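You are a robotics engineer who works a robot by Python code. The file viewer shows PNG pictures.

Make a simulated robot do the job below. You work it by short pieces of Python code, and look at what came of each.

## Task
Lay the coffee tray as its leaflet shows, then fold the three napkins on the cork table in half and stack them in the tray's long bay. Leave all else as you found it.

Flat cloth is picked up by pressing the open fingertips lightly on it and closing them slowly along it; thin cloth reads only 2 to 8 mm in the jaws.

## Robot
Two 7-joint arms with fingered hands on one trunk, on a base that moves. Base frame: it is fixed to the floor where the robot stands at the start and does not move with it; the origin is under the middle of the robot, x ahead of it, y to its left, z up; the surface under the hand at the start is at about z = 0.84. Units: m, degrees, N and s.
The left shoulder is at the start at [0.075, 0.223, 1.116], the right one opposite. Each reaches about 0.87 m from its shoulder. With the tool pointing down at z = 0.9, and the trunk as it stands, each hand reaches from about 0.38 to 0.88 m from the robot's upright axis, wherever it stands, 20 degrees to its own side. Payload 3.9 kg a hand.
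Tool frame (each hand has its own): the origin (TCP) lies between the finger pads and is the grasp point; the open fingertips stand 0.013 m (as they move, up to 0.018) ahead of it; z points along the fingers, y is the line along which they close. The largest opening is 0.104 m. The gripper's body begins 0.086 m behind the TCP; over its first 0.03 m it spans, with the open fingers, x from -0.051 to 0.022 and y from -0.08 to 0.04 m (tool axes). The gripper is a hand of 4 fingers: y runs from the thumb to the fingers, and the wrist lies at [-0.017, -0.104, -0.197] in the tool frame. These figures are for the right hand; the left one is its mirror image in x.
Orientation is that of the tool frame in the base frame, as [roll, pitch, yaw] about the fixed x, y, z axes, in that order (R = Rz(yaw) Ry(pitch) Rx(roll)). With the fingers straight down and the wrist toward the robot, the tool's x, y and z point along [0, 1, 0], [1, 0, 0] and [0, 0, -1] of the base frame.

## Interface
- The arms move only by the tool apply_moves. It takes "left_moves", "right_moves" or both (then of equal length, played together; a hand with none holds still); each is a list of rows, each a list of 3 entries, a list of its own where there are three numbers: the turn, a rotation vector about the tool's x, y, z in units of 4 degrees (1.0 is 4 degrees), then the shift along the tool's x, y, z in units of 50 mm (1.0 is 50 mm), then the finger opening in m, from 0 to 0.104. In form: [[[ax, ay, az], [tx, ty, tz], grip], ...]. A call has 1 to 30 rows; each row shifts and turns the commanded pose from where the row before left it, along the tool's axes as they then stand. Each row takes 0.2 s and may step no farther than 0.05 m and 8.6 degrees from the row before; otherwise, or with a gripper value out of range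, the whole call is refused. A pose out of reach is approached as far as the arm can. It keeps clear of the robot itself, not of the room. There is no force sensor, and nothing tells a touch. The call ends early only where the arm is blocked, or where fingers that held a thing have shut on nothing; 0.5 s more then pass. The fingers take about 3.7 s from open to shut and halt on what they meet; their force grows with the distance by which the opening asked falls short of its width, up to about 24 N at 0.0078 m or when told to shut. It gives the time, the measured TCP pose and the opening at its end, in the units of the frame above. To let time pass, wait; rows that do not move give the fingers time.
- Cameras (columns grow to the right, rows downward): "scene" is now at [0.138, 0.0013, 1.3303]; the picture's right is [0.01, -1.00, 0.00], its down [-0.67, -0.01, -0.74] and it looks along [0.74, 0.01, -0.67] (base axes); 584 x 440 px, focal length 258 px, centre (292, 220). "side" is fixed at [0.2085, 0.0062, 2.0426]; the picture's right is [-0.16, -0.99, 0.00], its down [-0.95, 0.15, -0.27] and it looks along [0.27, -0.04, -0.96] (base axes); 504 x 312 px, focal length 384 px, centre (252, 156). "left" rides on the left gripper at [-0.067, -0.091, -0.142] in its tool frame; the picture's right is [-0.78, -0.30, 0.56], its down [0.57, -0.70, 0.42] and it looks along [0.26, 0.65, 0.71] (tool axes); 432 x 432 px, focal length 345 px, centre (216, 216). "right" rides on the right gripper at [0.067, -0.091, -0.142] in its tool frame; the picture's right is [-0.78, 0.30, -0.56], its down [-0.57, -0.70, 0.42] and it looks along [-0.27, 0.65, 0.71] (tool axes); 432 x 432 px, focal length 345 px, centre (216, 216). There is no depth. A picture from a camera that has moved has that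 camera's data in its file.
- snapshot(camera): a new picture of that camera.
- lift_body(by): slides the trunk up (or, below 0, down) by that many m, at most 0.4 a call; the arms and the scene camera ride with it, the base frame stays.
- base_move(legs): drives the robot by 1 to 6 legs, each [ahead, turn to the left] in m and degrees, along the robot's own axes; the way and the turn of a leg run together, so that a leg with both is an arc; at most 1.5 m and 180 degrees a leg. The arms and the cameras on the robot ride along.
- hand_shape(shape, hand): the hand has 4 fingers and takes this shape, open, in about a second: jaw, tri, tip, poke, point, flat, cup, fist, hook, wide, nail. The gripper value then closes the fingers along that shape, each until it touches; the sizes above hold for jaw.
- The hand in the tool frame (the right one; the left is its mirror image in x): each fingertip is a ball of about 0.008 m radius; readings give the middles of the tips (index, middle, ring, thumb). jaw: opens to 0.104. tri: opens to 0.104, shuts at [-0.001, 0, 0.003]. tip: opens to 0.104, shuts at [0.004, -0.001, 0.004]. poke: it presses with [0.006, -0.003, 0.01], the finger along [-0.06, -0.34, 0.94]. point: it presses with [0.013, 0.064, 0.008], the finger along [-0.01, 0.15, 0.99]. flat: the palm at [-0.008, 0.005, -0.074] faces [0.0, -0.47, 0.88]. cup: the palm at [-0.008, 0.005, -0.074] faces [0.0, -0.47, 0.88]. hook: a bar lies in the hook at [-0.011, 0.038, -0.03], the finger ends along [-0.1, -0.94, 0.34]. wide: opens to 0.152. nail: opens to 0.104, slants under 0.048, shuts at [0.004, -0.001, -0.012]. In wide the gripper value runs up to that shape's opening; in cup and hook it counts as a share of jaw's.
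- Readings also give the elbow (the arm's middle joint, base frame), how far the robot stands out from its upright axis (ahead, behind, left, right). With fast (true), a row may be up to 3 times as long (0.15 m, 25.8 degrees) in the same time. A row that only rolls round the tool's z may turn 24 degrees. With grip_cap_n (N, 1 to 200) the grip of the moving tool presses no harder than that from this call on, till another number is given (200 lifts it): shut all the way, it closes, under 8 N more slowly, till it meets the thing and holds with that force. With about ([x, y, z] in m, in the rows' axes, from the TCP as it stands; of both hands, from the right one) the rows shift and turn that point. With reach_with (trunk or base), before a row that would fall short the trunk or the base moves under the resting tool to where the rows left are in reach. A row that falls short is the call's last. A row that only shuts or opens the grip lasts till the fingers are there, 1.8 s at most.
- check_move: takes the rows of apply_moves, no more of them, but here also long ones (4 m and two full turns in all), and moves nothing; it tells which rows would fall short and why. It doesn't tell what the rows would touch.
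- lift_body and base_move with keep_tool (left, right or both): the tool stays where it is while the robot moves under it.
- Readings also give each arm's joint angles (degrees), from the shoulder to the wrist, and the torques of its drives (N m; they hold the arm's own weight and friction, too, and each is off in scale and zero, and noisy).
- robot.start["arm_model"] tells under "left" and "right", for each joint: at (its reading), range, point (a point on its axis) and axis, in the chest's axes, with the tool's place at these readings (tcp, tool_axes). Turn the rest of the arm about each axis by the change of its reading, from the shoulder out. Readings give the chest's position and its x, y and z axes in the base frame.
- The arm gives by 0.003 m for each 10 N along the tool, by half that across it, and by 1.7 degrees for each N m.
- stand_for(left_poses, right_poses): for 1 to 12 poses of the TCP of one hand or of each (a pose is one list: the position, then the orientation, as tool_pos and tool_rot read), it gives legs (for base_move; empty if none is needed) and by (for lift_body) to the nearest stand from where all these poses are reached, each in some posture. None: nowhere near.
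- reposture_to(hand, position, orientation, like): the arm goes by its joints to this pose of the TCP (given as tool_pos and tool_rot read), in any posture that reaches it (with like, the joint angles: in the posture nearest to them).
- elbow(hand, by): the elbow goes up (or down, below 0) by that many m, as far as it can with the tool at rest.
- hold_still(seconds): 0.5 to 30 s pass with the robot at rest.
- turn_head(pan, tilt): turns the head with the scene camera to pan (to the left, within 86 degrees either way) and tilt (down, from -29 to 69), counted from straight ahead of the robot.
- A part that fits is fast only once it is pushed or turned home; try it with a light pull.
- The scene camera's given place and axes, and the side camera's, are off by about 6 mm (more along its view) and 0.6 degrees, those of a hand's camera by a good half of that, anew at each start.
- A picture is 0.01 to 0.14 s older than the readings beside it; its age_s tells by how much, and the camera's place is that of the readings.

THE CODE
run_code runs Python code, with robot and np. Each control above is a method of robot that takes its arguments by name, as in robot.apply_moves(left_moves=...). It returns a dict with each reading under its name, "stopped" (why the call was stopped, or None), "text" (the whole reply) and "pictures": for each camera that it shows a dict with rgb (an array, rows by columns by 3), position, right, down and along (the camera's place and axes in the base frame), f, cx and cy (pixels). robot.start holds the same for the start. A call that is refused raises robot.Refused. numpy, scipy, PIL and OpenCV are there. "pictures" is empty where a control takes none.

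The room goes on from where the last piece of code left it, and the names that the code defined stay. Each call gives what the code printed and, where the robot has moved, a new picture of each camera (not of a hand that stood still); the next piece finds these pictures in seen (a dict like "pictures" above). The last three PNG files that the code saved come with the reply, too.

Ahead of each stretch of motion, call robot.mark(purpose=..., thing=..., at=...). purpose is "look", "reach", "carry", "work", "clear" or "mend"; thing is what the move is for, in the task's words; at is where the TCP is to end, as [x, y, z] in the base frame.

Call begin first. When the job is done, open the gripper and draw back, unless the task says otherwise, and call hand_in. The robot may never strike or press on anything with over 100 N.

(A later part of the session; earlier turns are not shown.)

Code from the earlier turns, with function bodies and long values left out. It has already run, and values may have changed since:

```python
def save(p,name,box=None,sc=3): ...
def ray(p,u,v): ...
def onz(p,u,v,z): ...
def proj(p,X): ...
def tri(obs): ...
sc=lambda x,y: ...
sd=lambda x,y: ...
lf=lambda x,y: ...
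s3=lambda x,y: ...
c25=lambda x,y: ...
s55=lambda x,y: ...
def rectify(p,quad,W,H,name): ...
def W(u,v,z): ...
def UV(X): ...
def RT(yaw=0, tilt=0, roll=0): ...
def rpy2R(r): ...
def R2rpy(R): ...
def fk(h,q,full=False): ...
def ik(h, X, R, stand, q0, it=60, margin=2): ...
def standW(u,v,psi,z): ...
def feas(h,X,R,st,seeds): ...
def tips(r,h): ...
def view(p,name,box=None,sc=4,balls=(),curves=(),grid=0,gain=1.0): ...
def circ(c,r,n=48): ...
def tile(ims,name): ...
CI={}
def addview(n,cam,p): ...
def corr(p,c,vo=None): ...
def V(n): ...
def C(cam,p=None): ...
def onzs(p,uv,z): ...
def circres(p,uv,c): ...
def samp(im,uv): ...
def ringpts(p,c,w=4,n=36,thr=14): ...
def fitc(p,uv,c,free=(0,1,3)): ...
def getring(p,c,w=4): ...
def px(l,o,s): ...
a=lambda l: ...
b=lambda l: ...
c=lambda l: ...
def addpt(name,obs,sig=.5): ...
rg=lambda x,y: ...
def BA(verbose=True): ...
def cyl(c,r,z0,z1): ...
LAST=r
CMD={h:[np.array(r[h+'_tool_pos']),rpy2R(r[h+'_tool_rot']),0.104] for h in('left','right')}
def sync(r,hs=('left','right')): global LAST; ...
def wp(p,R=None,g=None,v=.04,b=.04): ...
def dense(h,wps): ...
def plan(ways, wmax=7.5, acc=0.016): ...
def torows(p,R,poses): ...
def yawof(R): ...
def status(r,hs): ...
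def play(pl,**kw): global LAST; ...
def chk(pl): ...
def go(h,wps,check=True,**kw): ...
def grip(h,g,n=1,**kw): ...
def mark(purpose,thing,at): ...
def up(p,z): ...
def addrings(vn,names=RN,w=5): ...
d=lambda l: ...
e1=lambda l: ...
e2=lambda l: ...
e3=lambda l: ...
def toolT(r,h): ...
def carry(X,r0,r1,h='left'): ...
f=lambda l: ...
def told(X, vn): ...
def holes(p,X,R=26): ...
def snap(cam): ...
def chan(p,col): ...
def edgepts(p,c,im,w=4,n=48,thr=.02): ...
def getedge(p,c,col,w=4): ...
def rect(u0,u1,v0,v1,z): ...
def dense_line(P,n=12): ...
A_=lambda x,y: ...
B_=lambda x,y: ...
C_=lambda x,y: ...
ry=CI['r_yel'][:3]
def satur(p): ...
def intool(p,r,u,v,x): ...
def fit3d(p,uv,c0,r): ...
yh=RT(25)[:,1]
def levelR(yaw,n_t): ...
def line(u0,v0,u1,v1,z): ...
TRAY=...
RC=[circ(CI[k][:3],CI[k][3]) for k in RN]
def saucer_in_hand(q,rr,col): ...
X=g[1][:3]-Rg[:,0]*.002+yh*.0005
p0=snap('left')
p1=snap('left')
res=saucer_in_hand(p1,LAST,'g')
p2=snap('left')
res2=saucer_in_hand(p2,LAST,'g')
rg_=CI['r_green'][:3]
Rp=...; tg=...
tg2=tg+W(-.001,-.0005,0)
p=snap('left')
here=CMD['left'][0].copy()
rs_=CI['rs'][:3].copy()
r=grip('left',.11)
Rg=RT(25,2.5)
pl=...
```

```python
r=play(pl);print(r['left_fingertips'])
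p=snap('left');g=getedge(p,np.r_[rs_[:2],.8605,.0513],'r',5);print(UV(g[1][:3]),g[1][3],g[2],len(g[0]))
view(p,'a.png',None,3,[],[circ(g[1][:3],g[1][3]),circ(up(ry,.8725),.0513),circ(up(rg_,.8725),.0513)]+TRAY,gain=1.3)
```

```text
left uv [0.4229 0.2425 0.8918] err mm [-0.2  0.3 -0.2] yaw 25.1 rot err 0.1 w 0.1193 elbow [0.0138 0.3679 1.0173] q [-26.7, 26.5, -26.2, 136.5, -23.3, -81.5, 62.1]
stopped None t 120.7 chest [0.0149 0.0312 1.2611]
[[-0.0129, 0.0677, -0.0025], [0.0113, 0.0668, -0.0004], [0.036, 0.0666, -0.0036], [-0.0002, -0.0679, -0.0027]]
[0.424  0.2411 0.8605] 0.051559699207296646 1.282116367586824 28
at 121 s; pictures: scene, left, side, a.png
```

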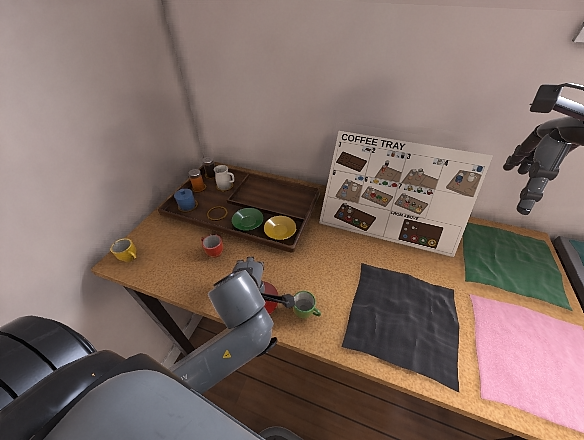

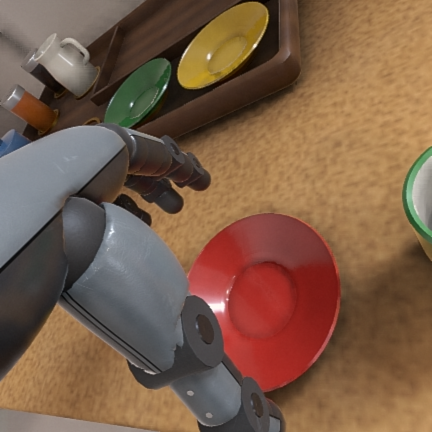

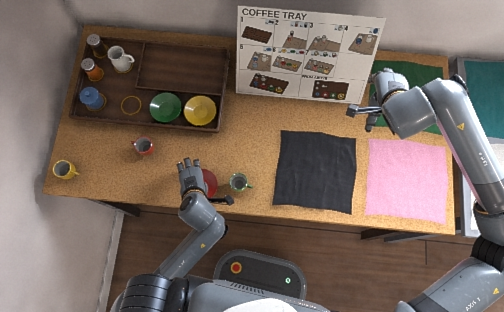

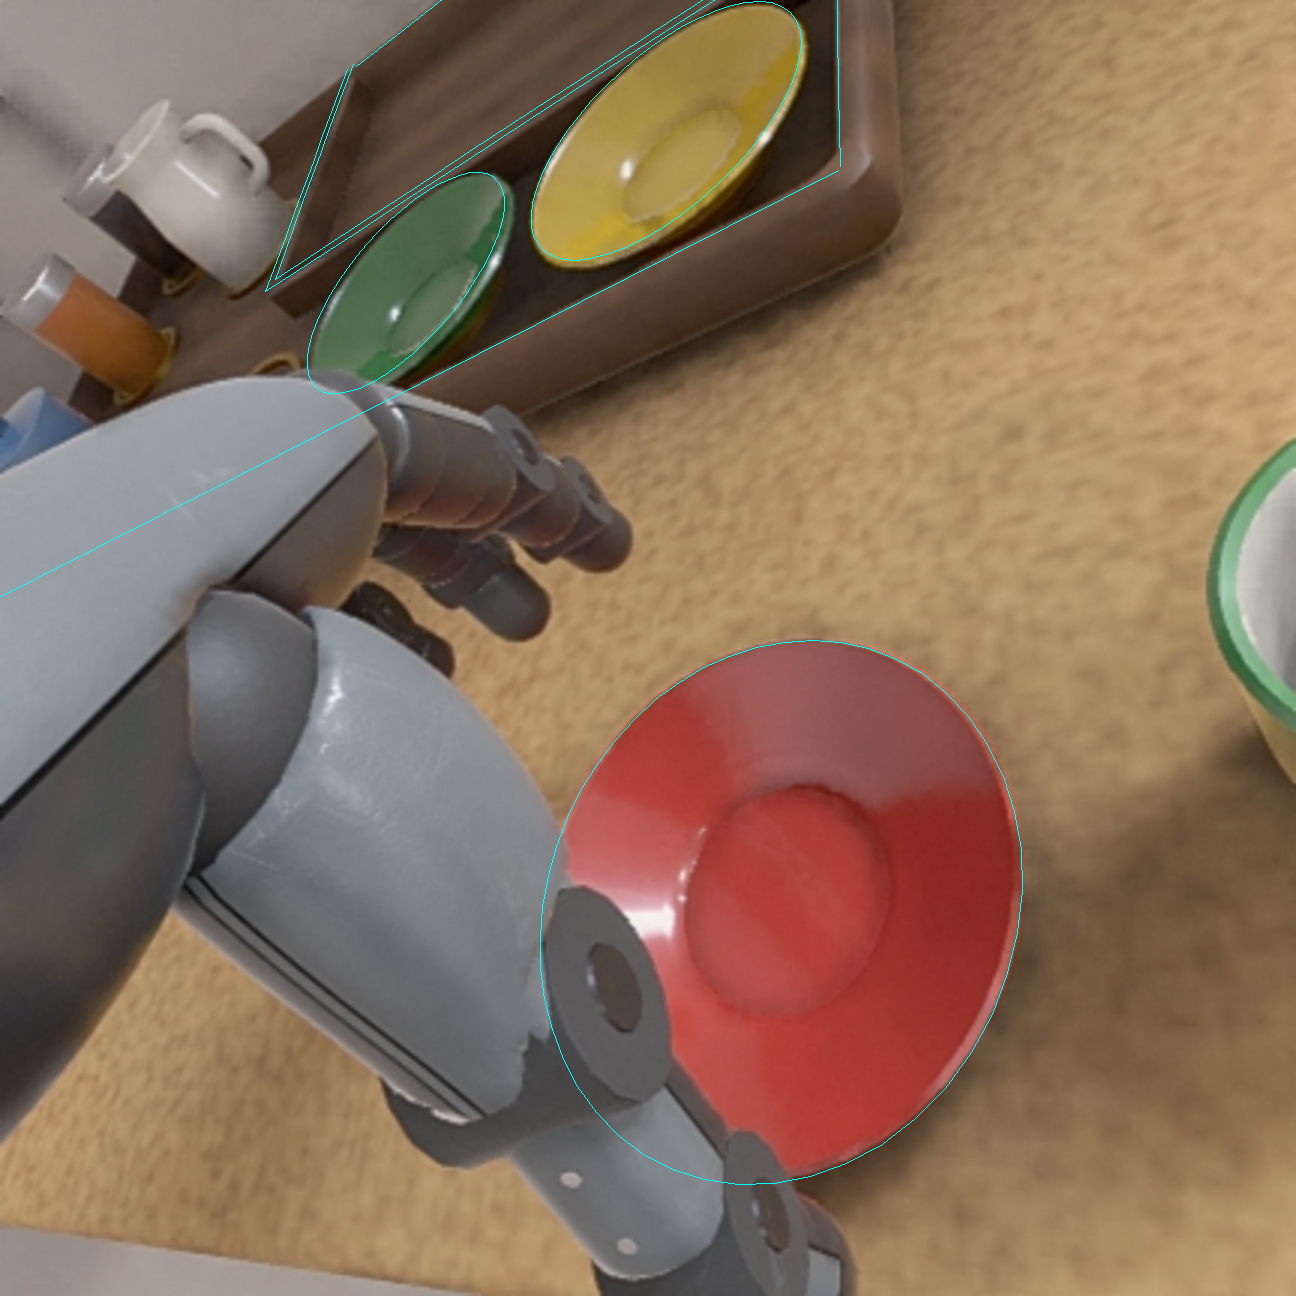

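```python
for cam in('scene','side'):
    q=C(cam);gg=getedge(q,np.r_[rg_[:2],.8725,.0513],'g',4);g2=getring(q,CI['r_red'],3.5);gy=getedge(q,np.r_[ry[:2],.8725,.0513],'y',4)
    print(cam,'green',UV(gg[1][:3]-rg_),gg[1][3],gg[2],'yellow',UV(gy[1][:3]-ry),'ring red off',UV(g2[1][:3]-CI['r_red'][:3]))
X=g[1][:3]-Rg[:,0]*.002+yh*.0
r=go('left',[wp(up(X,.87),Rg,.118,v=.012,b=.002),wp(up(X,.8595),Rg,.116,v=.005)]);print(r['left_fingertips'],r['left_joint torques'])
r=grip('left',0.084,1,grip_cap_n=5);G0=r;print(r['left_fingertips'],r['left_joint torques'])
p0=snap('left');res=saucer_in_hand(p0,G0,'r')
mark('carry','red saucer',up(CI['r_red'],.872))
try:
    r=go('left',[wp(up(X,.871),Rg,v=.004)]);print(r['left_fingertips'],r['left_joint torques'])
except RuntimeError: pass
p1=snap('left');res=saucer_in_hand(p1,LAST,'r')
tile([view(q,None,(130,160,340,432),3.6,gain=1.2) for q in (p0,p1)],'a.png')
```

```text
scene green [-0.0007 -0.0029  0.0136] 0.054872971255274385 0.6136110227652217 yellow [-0.0003 -0.0003  0.0136] ring red off [-0.0003 -0.0002  0.    ]
side green [-0.0005 -0.0027  0.0136] 0.05554873807380679 0.2547301469305617 yellow [0.0001 0.     0.0136] ring red off [-0.0001 -0.0001  0.    ]
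left uv [0.425  0.2391 0.8592] err mm [ 0.2 -0.1 -0.3] yaw 25.2 rot err 0.2 w 0.1191 elbow [0.0104 0.3649 1.016 ] q [-27.1, 25.8, -27.2, 131.1, -25.1, -76.6, 64.5]
stopped None t 122.1 chest [0.0149 0.031  1.2611]
[[-0.0125, 0.064, -0.0008], [0.0107, 0.0656, -0.0005], [0.0352, 0.0666, -0.0037], [-0.0004, -0.0663, -0.002]] [1.65, 0.76, 3.1, 7.23, -1.39, 0.2, 0.02]
left uv [0.4243 0.2389 0.8605] err mm [-0.5 -0.3  1. ] yaw 25.2 rot err 0.2 w 0.1184 elbow [0.0104 0.3649 1.016 ] q [-27.2, 25.8, -27.2, 131.3, -25.1, -76.8, 64.5]
stopped None t 123.3 chest [0.0143 0.0307 1.2611]
[[-0.0111, 0.0569, 0.0022], [0.0112, 0.0563, 0.0048], [0.0334, 0.0531, 0.0004], [-0.0004, -0.0585, 0.0011]] [1.23, 1.17, 3.22, 6.38, -1.18, 0.12, -0.06]
27 [0.4248 0.2423 0.8594] [0.0247 0.0083 0.9997] tilt 1.491500646739864 1.2506242120804956 tool [0.0028 0.0018 0.0012] [-0.003   0.0677 -0.9977]
left uv [0.425  0.2398 0.872 ] err mm [0.2 0.5 1. ] yaw 25.1 rot err 0.1 w 0.0911 elbow [0.0127 0.3647 1.0151] q [-26.8, 25.8, -26.8, 133.0, -24.4, -78.5, 63.3]
stopped None t 124.4 chest [0.0147 0.0309 1.2611]
[[-0.0121, 0.0544, 0.0043], [0.0109, 0.0503, 0.0048], [0.0338, 0.0484, 0.0013], [-0.0007, -0.0518, 0.0042]] [1.25, 0.74, 3.01, 6.88, -1.14, 0.04, -0.1]
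19 [0.4218 0.241  0.8662] [-0.151  -0.1353  0.9792] tilt 11.697840381495908 0.2691085731522351 tool [ 0.0025 -0.0026  0.0057] [-0.0585 -0.153  -0.9865]
at 124 s; pictures: scene, left, side, a.png
```

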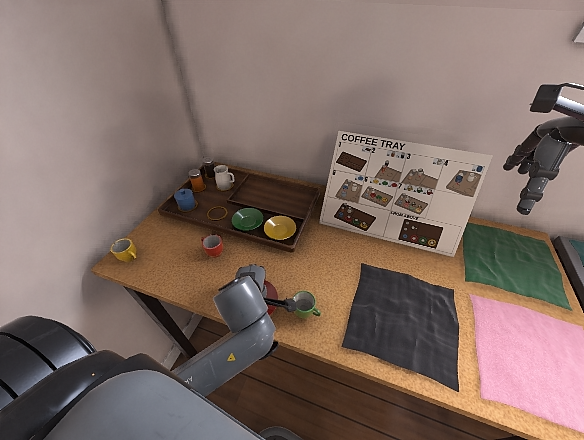

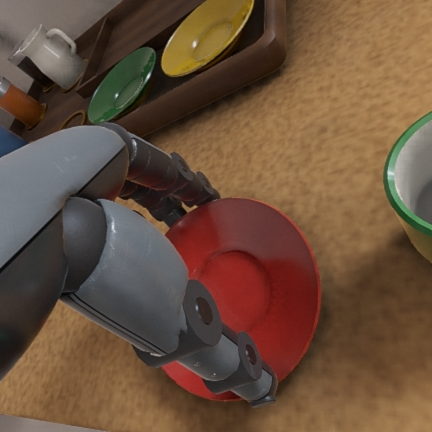

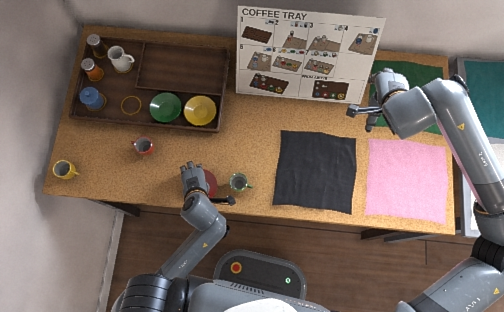

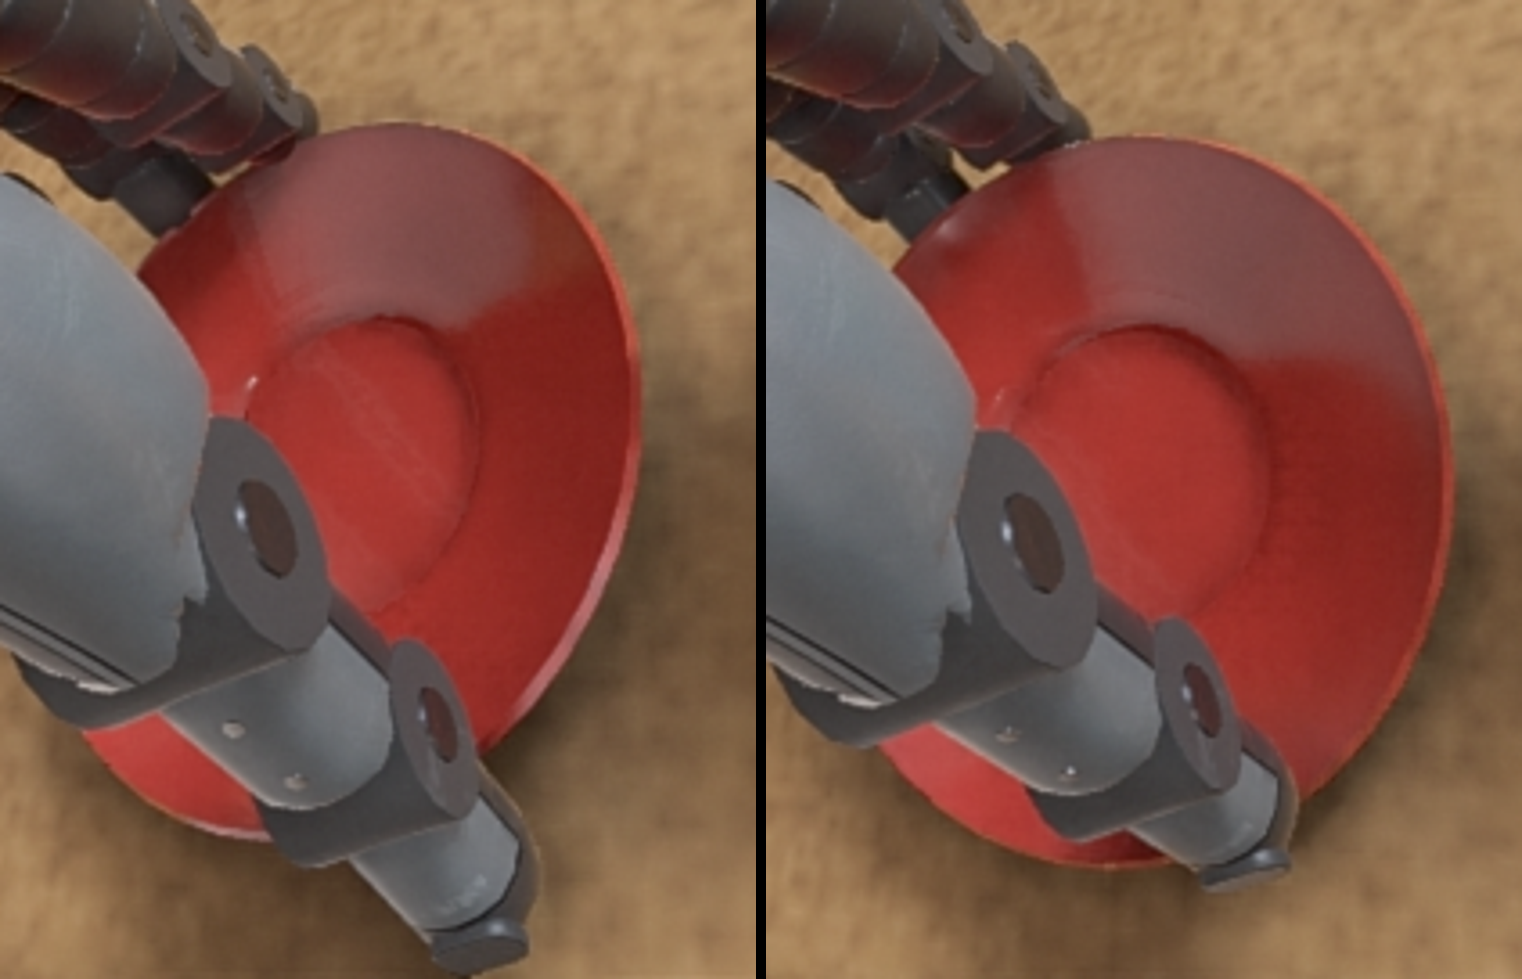

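```python
mark('mend','red saucer',up(X,.8603))
r=grip('left',.116)
p=snap('left');g=getedge(p,np.r_[rs_[:2],.8605,.0513],'r',6);print(UV(g[1][:3]),g[1][3],g[2],len(g[0]))
view(p,'b.png',(130,160,380,432),3,[],[circ(g[1][:3],g[1][3])],gain=1.2)
if abs(g[1][3]-.0513)<.0012:
    X=g[1][:3]-Rg[:,0]*.002-yh*.0005
    r=go('left',[wp(up(X,.8605),Rg,.116,v=.005)]);print(r['left_fingertips'],r['left_joint torques'])
    r=grip('left',0.084,1,grip_cap_n=5);G0=r;print(r['left_fingertips'],r['left_joint torques'])
    p0=snap('left');res=saucer_in_hand(p0,G0,'r')
    view(p0,'a.png',(130,160,340,432),4,[(t_,.008) for t_ in tips(LAST,'left')],gain=1.2)
```

```text
left uv [0.4251 0.2399 0.8711] err mm [0.3 0.6 0.1] yaw 25.2 rot err 0.2 w 0.1161 elbow [0.0127 0.3647 1.0151] q [-26.9, 25.8, -26.8, 132.9, -24.5, -78.4, 63.4]
stopped None t 125.3 chest [0.0149 0.031  1.2611]
[0.4248 0.2438 0.8605] 0.05153088856968167 1.563046891147492 19
left uv [0.4258 0.2418 0.8606] err mm [0.6 0.  0.1] yaw 25.2 rot err 0.2 w 0.1157 elbow [0.0106 0.365  1.016 ] q [-27.3, 25.8, -26.6, 131.3, -24.7, -76.5, 64.1]
stopped None t 126.3 chest [0.0148 0.0311 1.2611]
[[-0.0137, 0.0642, 0.0004], [0.0114, 0.0651, -0.0002], [0.035, 0.0658, -0.0034], [0.0, -0.0663, -0.0013]] [1.37, 1.19, 3.56, 7.18, -1.4, 0.2, 0.04]
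left uv [0.426  0.2418 0.8615] err mm [ 0.7 -0.1  1. ] yaw 25.2 rot err 0.2 w 0.0949 elbow [0.0106 0.365  1.016 ] q [-27.3, 25.8, -26.6, 131.4, -24.8, -76.5, 64.1]
stopped None t 127.4 chest [0.0148 0.0308 1.2611]
[[-0.0123, 0.0556, 0.0046], [0.0114, 0.0584, 0.0038], [0.0341, 0.0541, 0.0005], [-0.0003, -0.0586, 0.0015]] [0.3, 1.55, 2.8, 6.6, -1.1, -0.09, 0.0]
27 [0.4263 0.2454 0.86  ] [0.021  0.01   0.9997] tilt 1.3346731596180228 0.9199359927351064 tool [0.0031 0.0018 0.0016] [ 0.0001  0.0686 -0.9976]
at 127 s; pictures: scene, left, side, b.png, a.png
```

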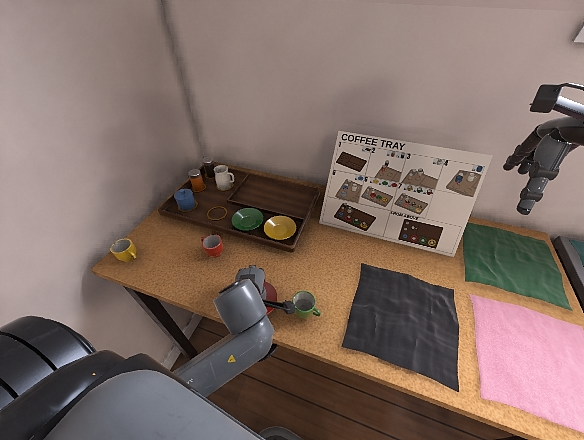

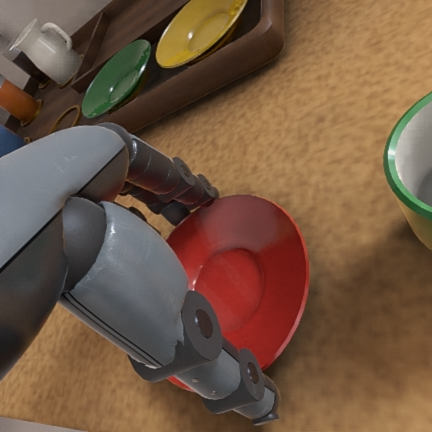

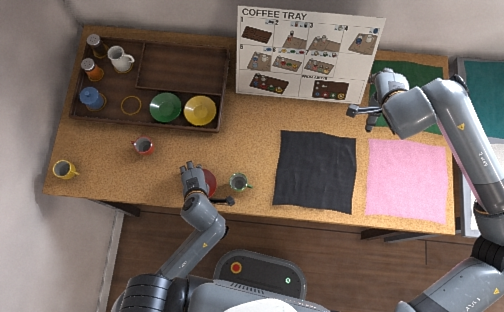

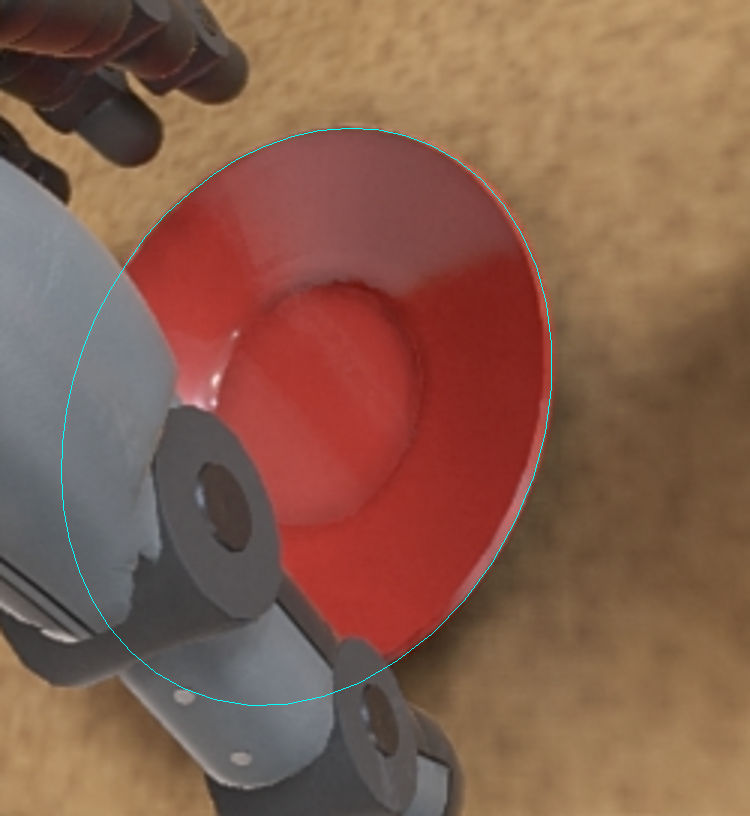

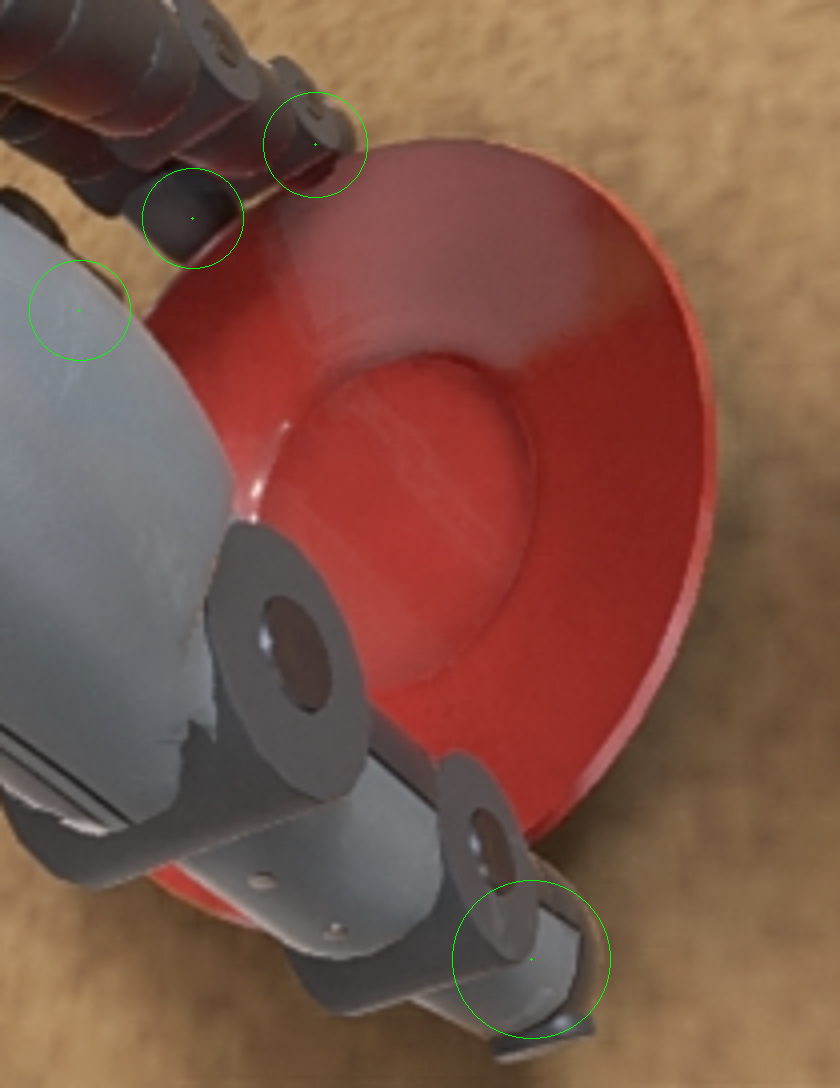

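```python
mark('carry','red saucer',up(CI['r_red'],.872))
try:
    r=play({'left':[(up(X,z),Rg,.084) for z in(.859,.8585,.8585,.861,.864,.867,.870,.871)]});print(r['left_fingertips'],r['left_joint torques'])
except RuntimeError: pass
p1=snap('left');res=saucer_in_hand(p1,LAST,'r')
tile([view(q,None,(130,160,340,432),3.6,gain=1.2) for q in (p0,p1)],'a.png')
```

```text
left uv [0.4252 0.2416 0.871 ] err mm [-0.1 -0.2  0. ] yaw 25.2 rot err 0.2 w 0.0918 elbow [0.0106 0.364  1.016 ] q [-27.1, 25.7, -26.4, 132.9, -24.4, -78.1, 63.1]
stopped None t 129.5 chest [0.0147 0.0309 1.2611]
[[-0.0119, 0.0439, 0.0073], [0.0107, 0.0538, 0.0047], [0.034, 0.0467, 0.0003], [0.0, -0.0506, 0.0038]] [1.42, 0.37, 3.28, 6.74, -1.38, 0.19, 0.01]
19 [0.3965 0.2248 0.9195] [0.2857 0.1345 0.9488] tilt 18.40792855075525 0.5490374219629826 tool [-0.003  -0.031  -0.0499] [ 0.      0.3569 -0.9342]
at 129 s; pictures: scene, left, side, a.png
```

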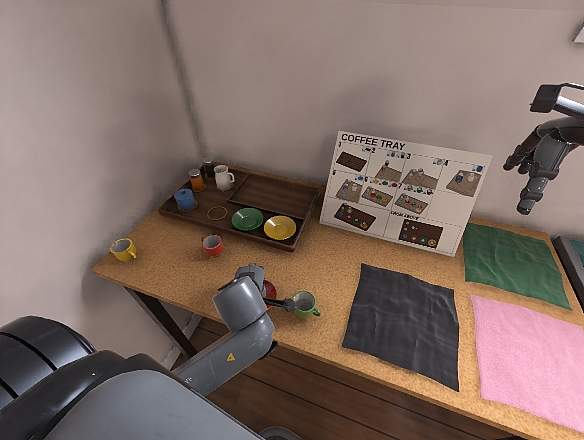

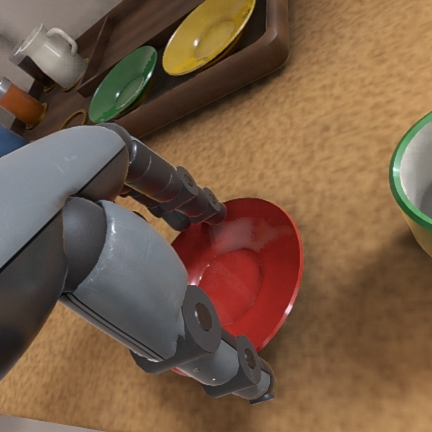

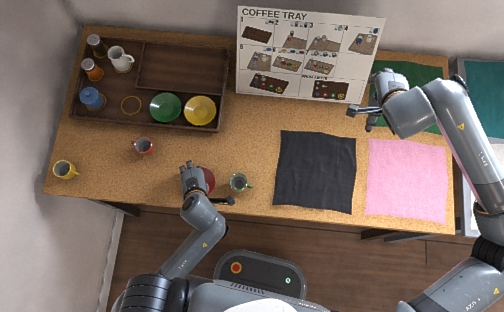

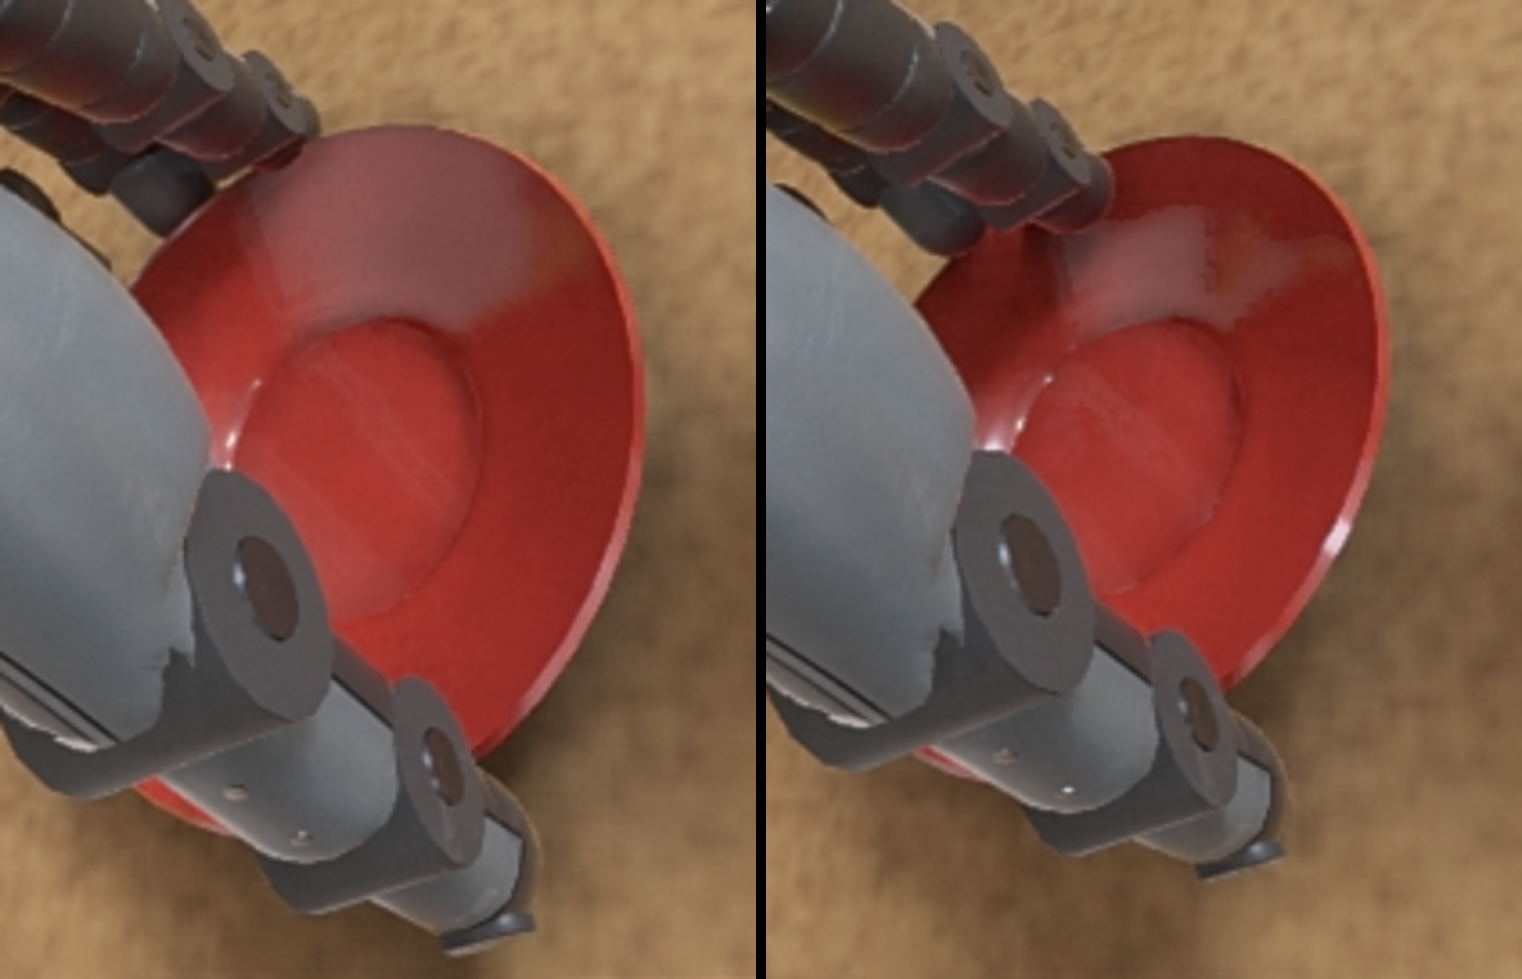

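```python
mark('mend','red saucer',up(X,.859))
Rg=RT(25,1.2)
r=grip('left',.116)
p=snap('left');g=getedge(p,np.r_[X[:2],.8605,.0513],'r',7);print(UV(g[1][:3]),g[1][3],g[2],len(g[0]))
view(p,'b.png',(130,160,380,432),3,[],[circ(g[1][:3],g[1][3])],gain=1.2)
if abs(g[1][3]-.0513)<.0012:
    X=g[1][:3]-Rg[:,0]*.002-yh*.0005
    r=go('left',[wp(up(X,.8591),Rg,.116,v=.005)]);print(r['left_fingertips'],r['left_joint torques'])
    r=grip('left',0.084,1,grip_cap_n=5);G0=r;print(r['left_fingertips'],r['left_joint torques'])
    p0=snap('left');res=saucer_in_hand(p0,G0,'r')
    view(p0,'a.png',(130,160,340,432),4,[(t_,.008) for t_ in tips(LAST,'left')],gain=1.2)
```

```text
left uv [0.4253 0.2418 0.8712] err mm [ 0.1 -0.   0.2] yaw 25.2 rot err 0.2 w 0.1168 elbow [0.0116 0.3642 1.016 ] q [-27.1, 25.7, -26.4, 133.0, -24.3, -78.2, 63.0]
stopped None t 131.0 chest [0.0148 0.031  1.2611]
[0.4297 0.2477 0.8605] 0.05035194228047203 1.6377416897634276 21
left uv [0.4302 0.2461 0.8593] err mm [0.1 0.4 0.2] yaw 25.2 rot err 0.2 w 0.1168 elbow [0.018  0.3679 1.0141] q [-26.0, 26.4, -25.5, 131.0, -21.7, -77.7, 63.3]
stopped None t 132.1 chest [0.0149 0.0311 1.2605]
[[-0.0129, 0.0652, 0.0001], [0.0113, 0.0652, 0.0008], [0.0349, 0.0662, -0.003], [0.0, -0.0661, -0.002]] [2.31, 0.75, 3.26, 7.2, -1.51, 0.27, -0.01]
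left uv [0.4302 0.2457 0.8597] err mm [0.1 0.  0.6] yaw 25.2 rot err 0.2 w 0.0932 elbow [0.018  0.3679 1.0141] q [-25.9, 26.4, -25.5, 131.1, -21.7, -77.7, 63.2]
stopped None t 133.3 chest [0.0149 0.0309 1.2605]
[[-0.0124, 0.0514, 0.0027], [0.0105, 0.0522, 0.0035], [0.0347, 0.046, 0.0002], [0.0008, -0.06, 0.0014]] [1.29, 1.18, 3.42, 6.77, -1.01, -0.03, -0.1]
28 [0.4284 0.2486 0.8613] [ 0.0216 -0.0165  0.9996] tilt 1.5591196326506918 0.8720141567412465 tool [ 0.0034 -0.0004 -0.0016] [-0.0224  0.0317 -0.9992]
at 133 s; pictures: scene, left, side, b.png, a.png
```

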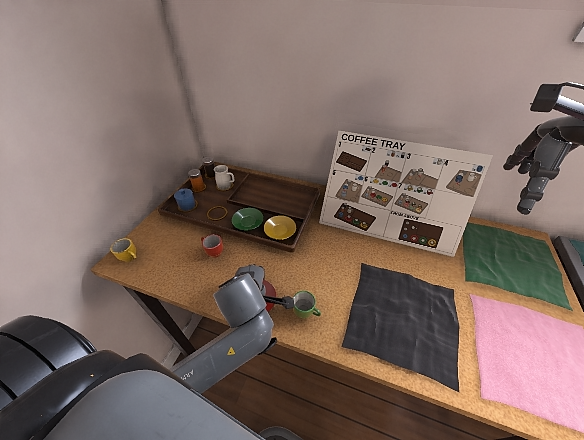

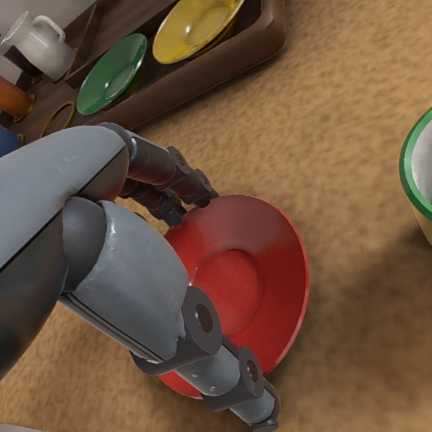

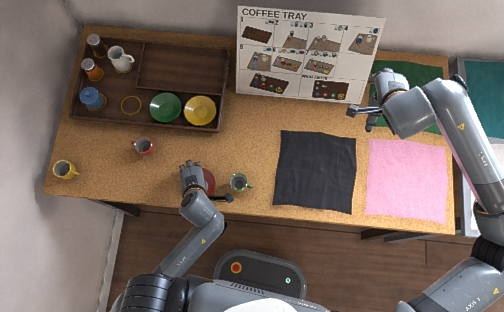

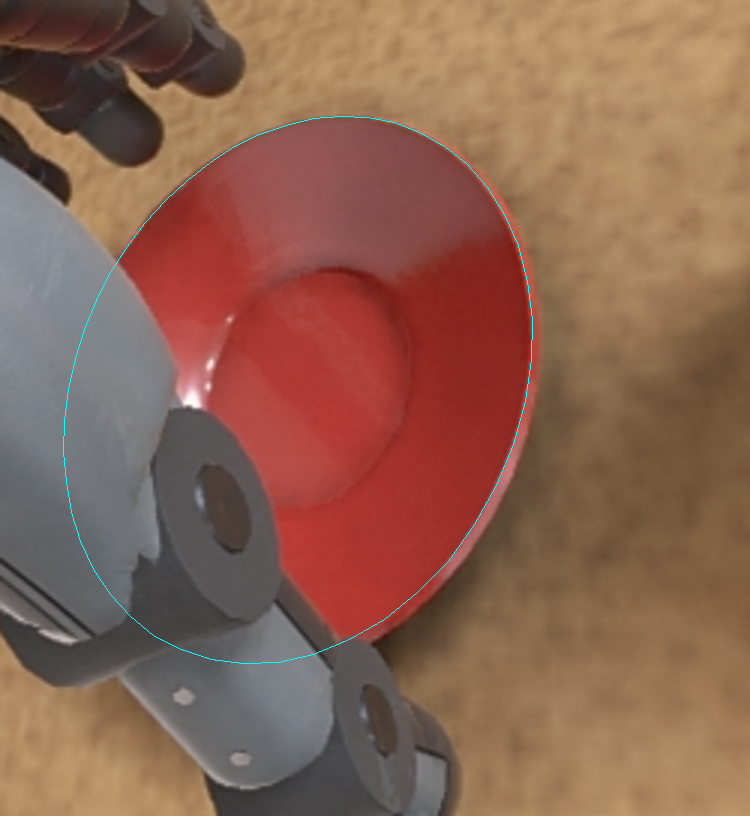

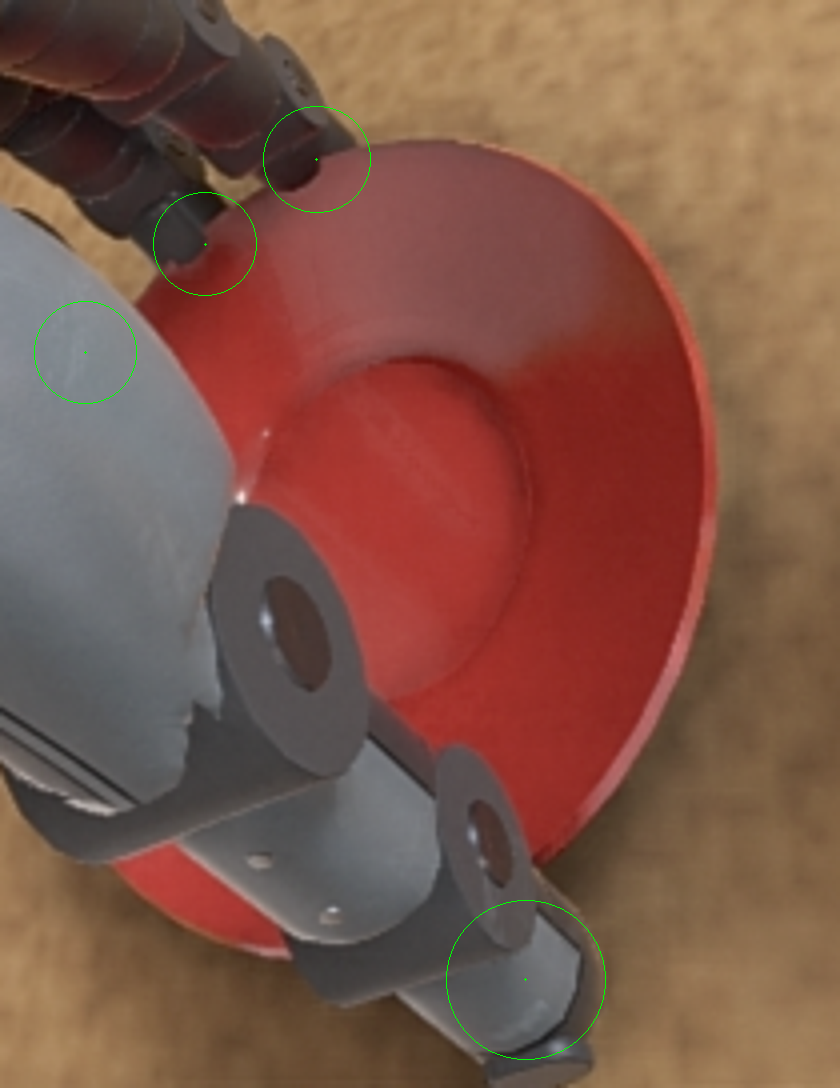

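```python
mark('carry','red saucer',up(CI['r_red'],.872))
try:
    r=go('left',[wp(up(X,.868),Rg,v=.003)]);print(r['left_fingertips'],r['left_joint torques'])
except RuntimeError: pass
p1=snap('left')
tile([view(q,None,(130,160,340,432),3.6,gain=1.2) for q in (p0,p1)],'a.png')
res=saucer_in_hand(p1,LAST,'r')
```

```text
left uv [0.4305 0.2457 0.8689] err mm [0.4 0.  0.9] yaw 25.2 rot err 0.2 w 0.0867 elbow [0.0192 0.3674 1.0139] q [-25.7, 26.3, -25.2, 132.5, -21.3, -79.2, 62.4]
stopped None t 134.3 chest [0.0147 0.0308 1.2605]
[[-0.0111, 0.0461, 0.0038], [0.0113, 0.0495, 0.0041], [0.032, 0.0434, -0.0007], [0.0012, -0.0521, 0.0039]] [1.73, 1.14, 3.42, 6.66, -1.22, 0.16, -0.04]
12 [0.4241 0.2472 0.8673] [-0.1649 -0.1419  0.9761] tilt 12.564795650539208 0.5032441793945648 tool [ 0.0041 -0.0051  0.0015] [-0.0565 -0.1908 -0.98  ]
at 134 s; pictures: scene, left, side, a.png
```

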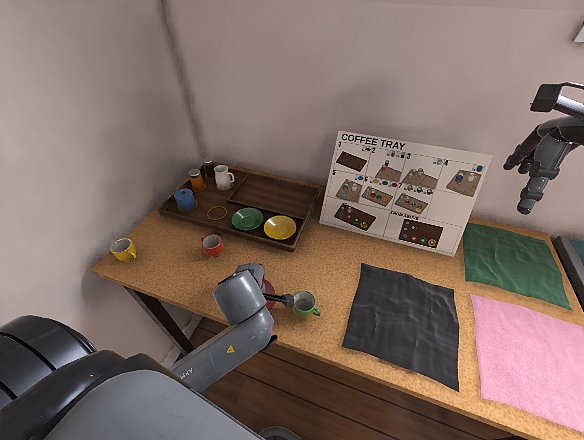

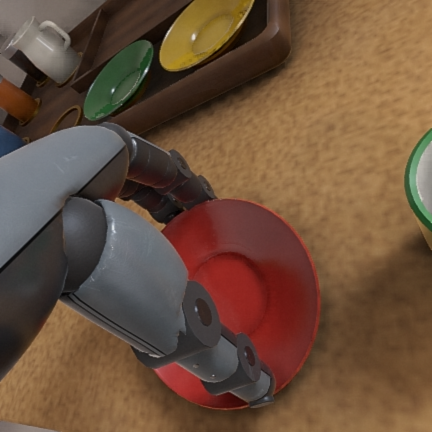

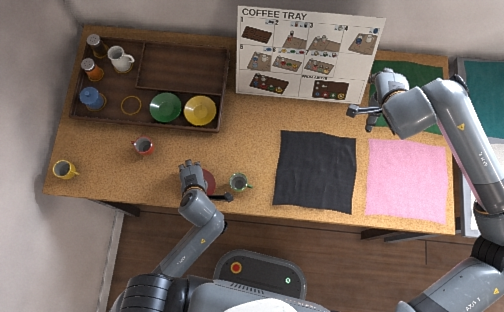

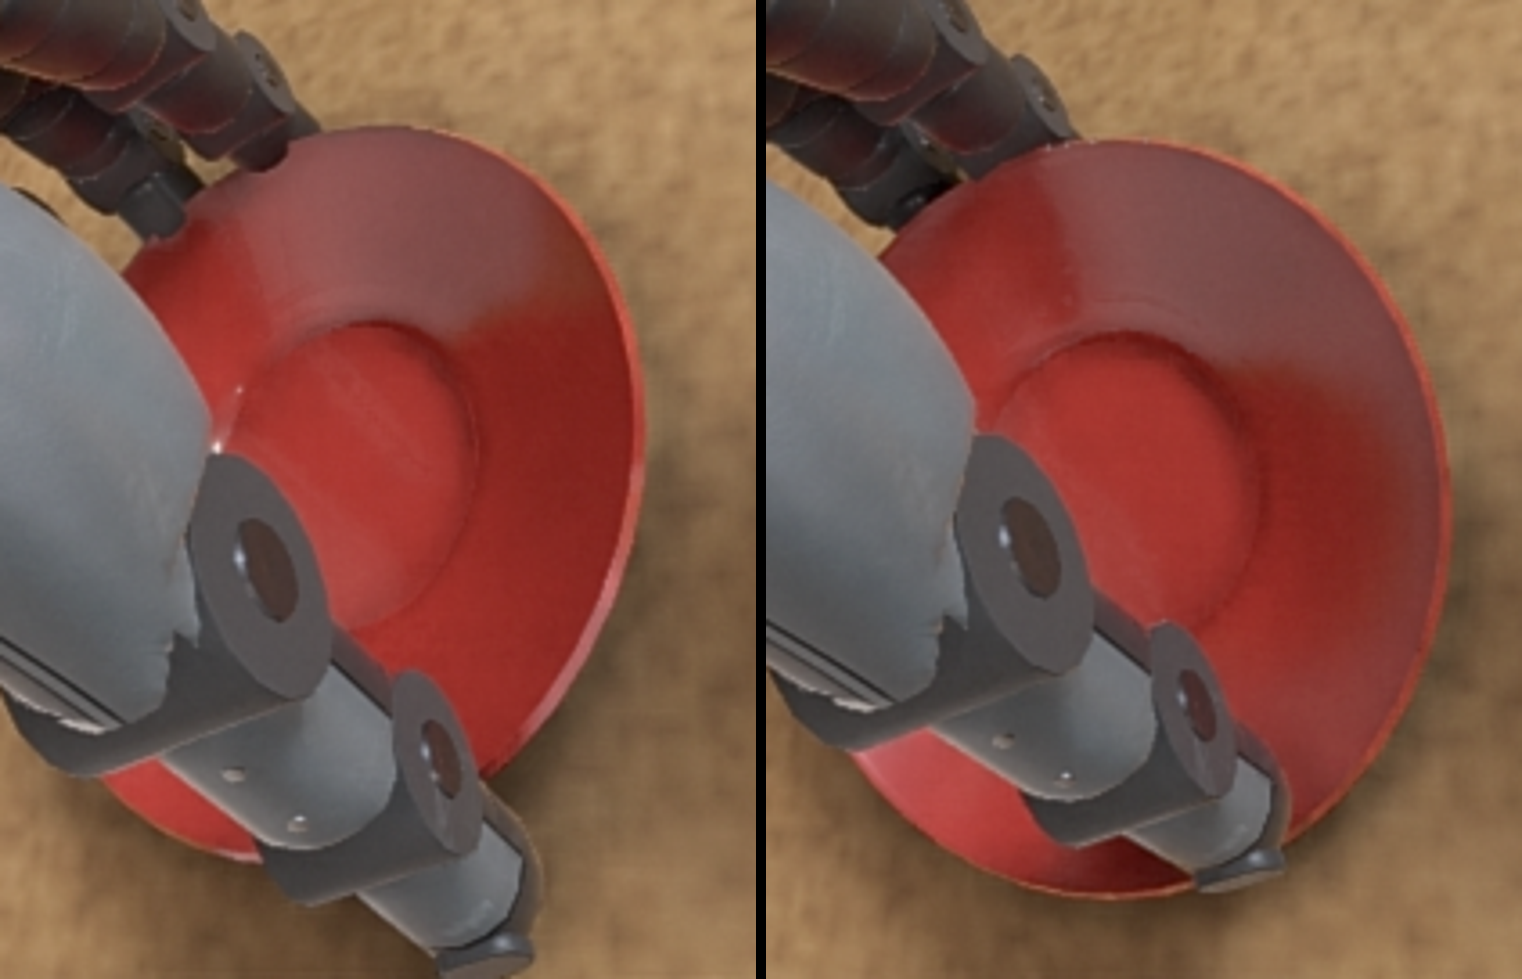

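```python
mark('mend','red saucer',W(.403,.234,.858))
c0=CMD['left'][0].copy()
r=go('left',[wp(c0-yh*.029,Rg,.084,v=.008)]);print(r['left_fingertips'])
r=grip('left',.118)
p=snap('left')
view(p,'b.png',(130,160,380,432),4,[],[circ(W(.401,.235,.8605),.0513)],gain=1.2,grid=20)
g=getedge(p,np.r_[W(.401,.235,.8605),.0513],'r',7);print(UV(g[1][:3]),g[1][3],g[2],len(g[0]))
```

```text
left uv [0.4045 0.234  0.869 ] err mm [0.8 0.6 1. ] yaw 25.2 rot err 0.2 w 0.0836 elbow [-0.0028  0.3645  1.0209] q [-29.8, 26.0, -28.6, 134.9, -26.0, -78.8, 64.2]
stopped None t 135.6 chest [0.0149 0.031  1.2605]
[[-0.0111, 0.0438, 0.0035], [0.0112, 0.0466, 0.004], [0.033, 0.0417, 0.0003], [0.0012, -0.0521, 0.0039]]
left uv [0.4045 0.2341 0.8687] err mm [0.7 0.7 0.7] yaw 25.2 rot err 0.3 w 0.1155 elbow [-0.0028  0.3645  1.0209] q [-29.8, 26.0, -28.6, 134.9, -26.0, -78.8, 64.2]
stopped None t 136.5 chest [0.0149 0.031  1.2605]
[0.4013 0.2377 0.8605] 0.05060858132424838 1.833781242957456 16
at 137 s; pictures: scene, left, side, b.png
```

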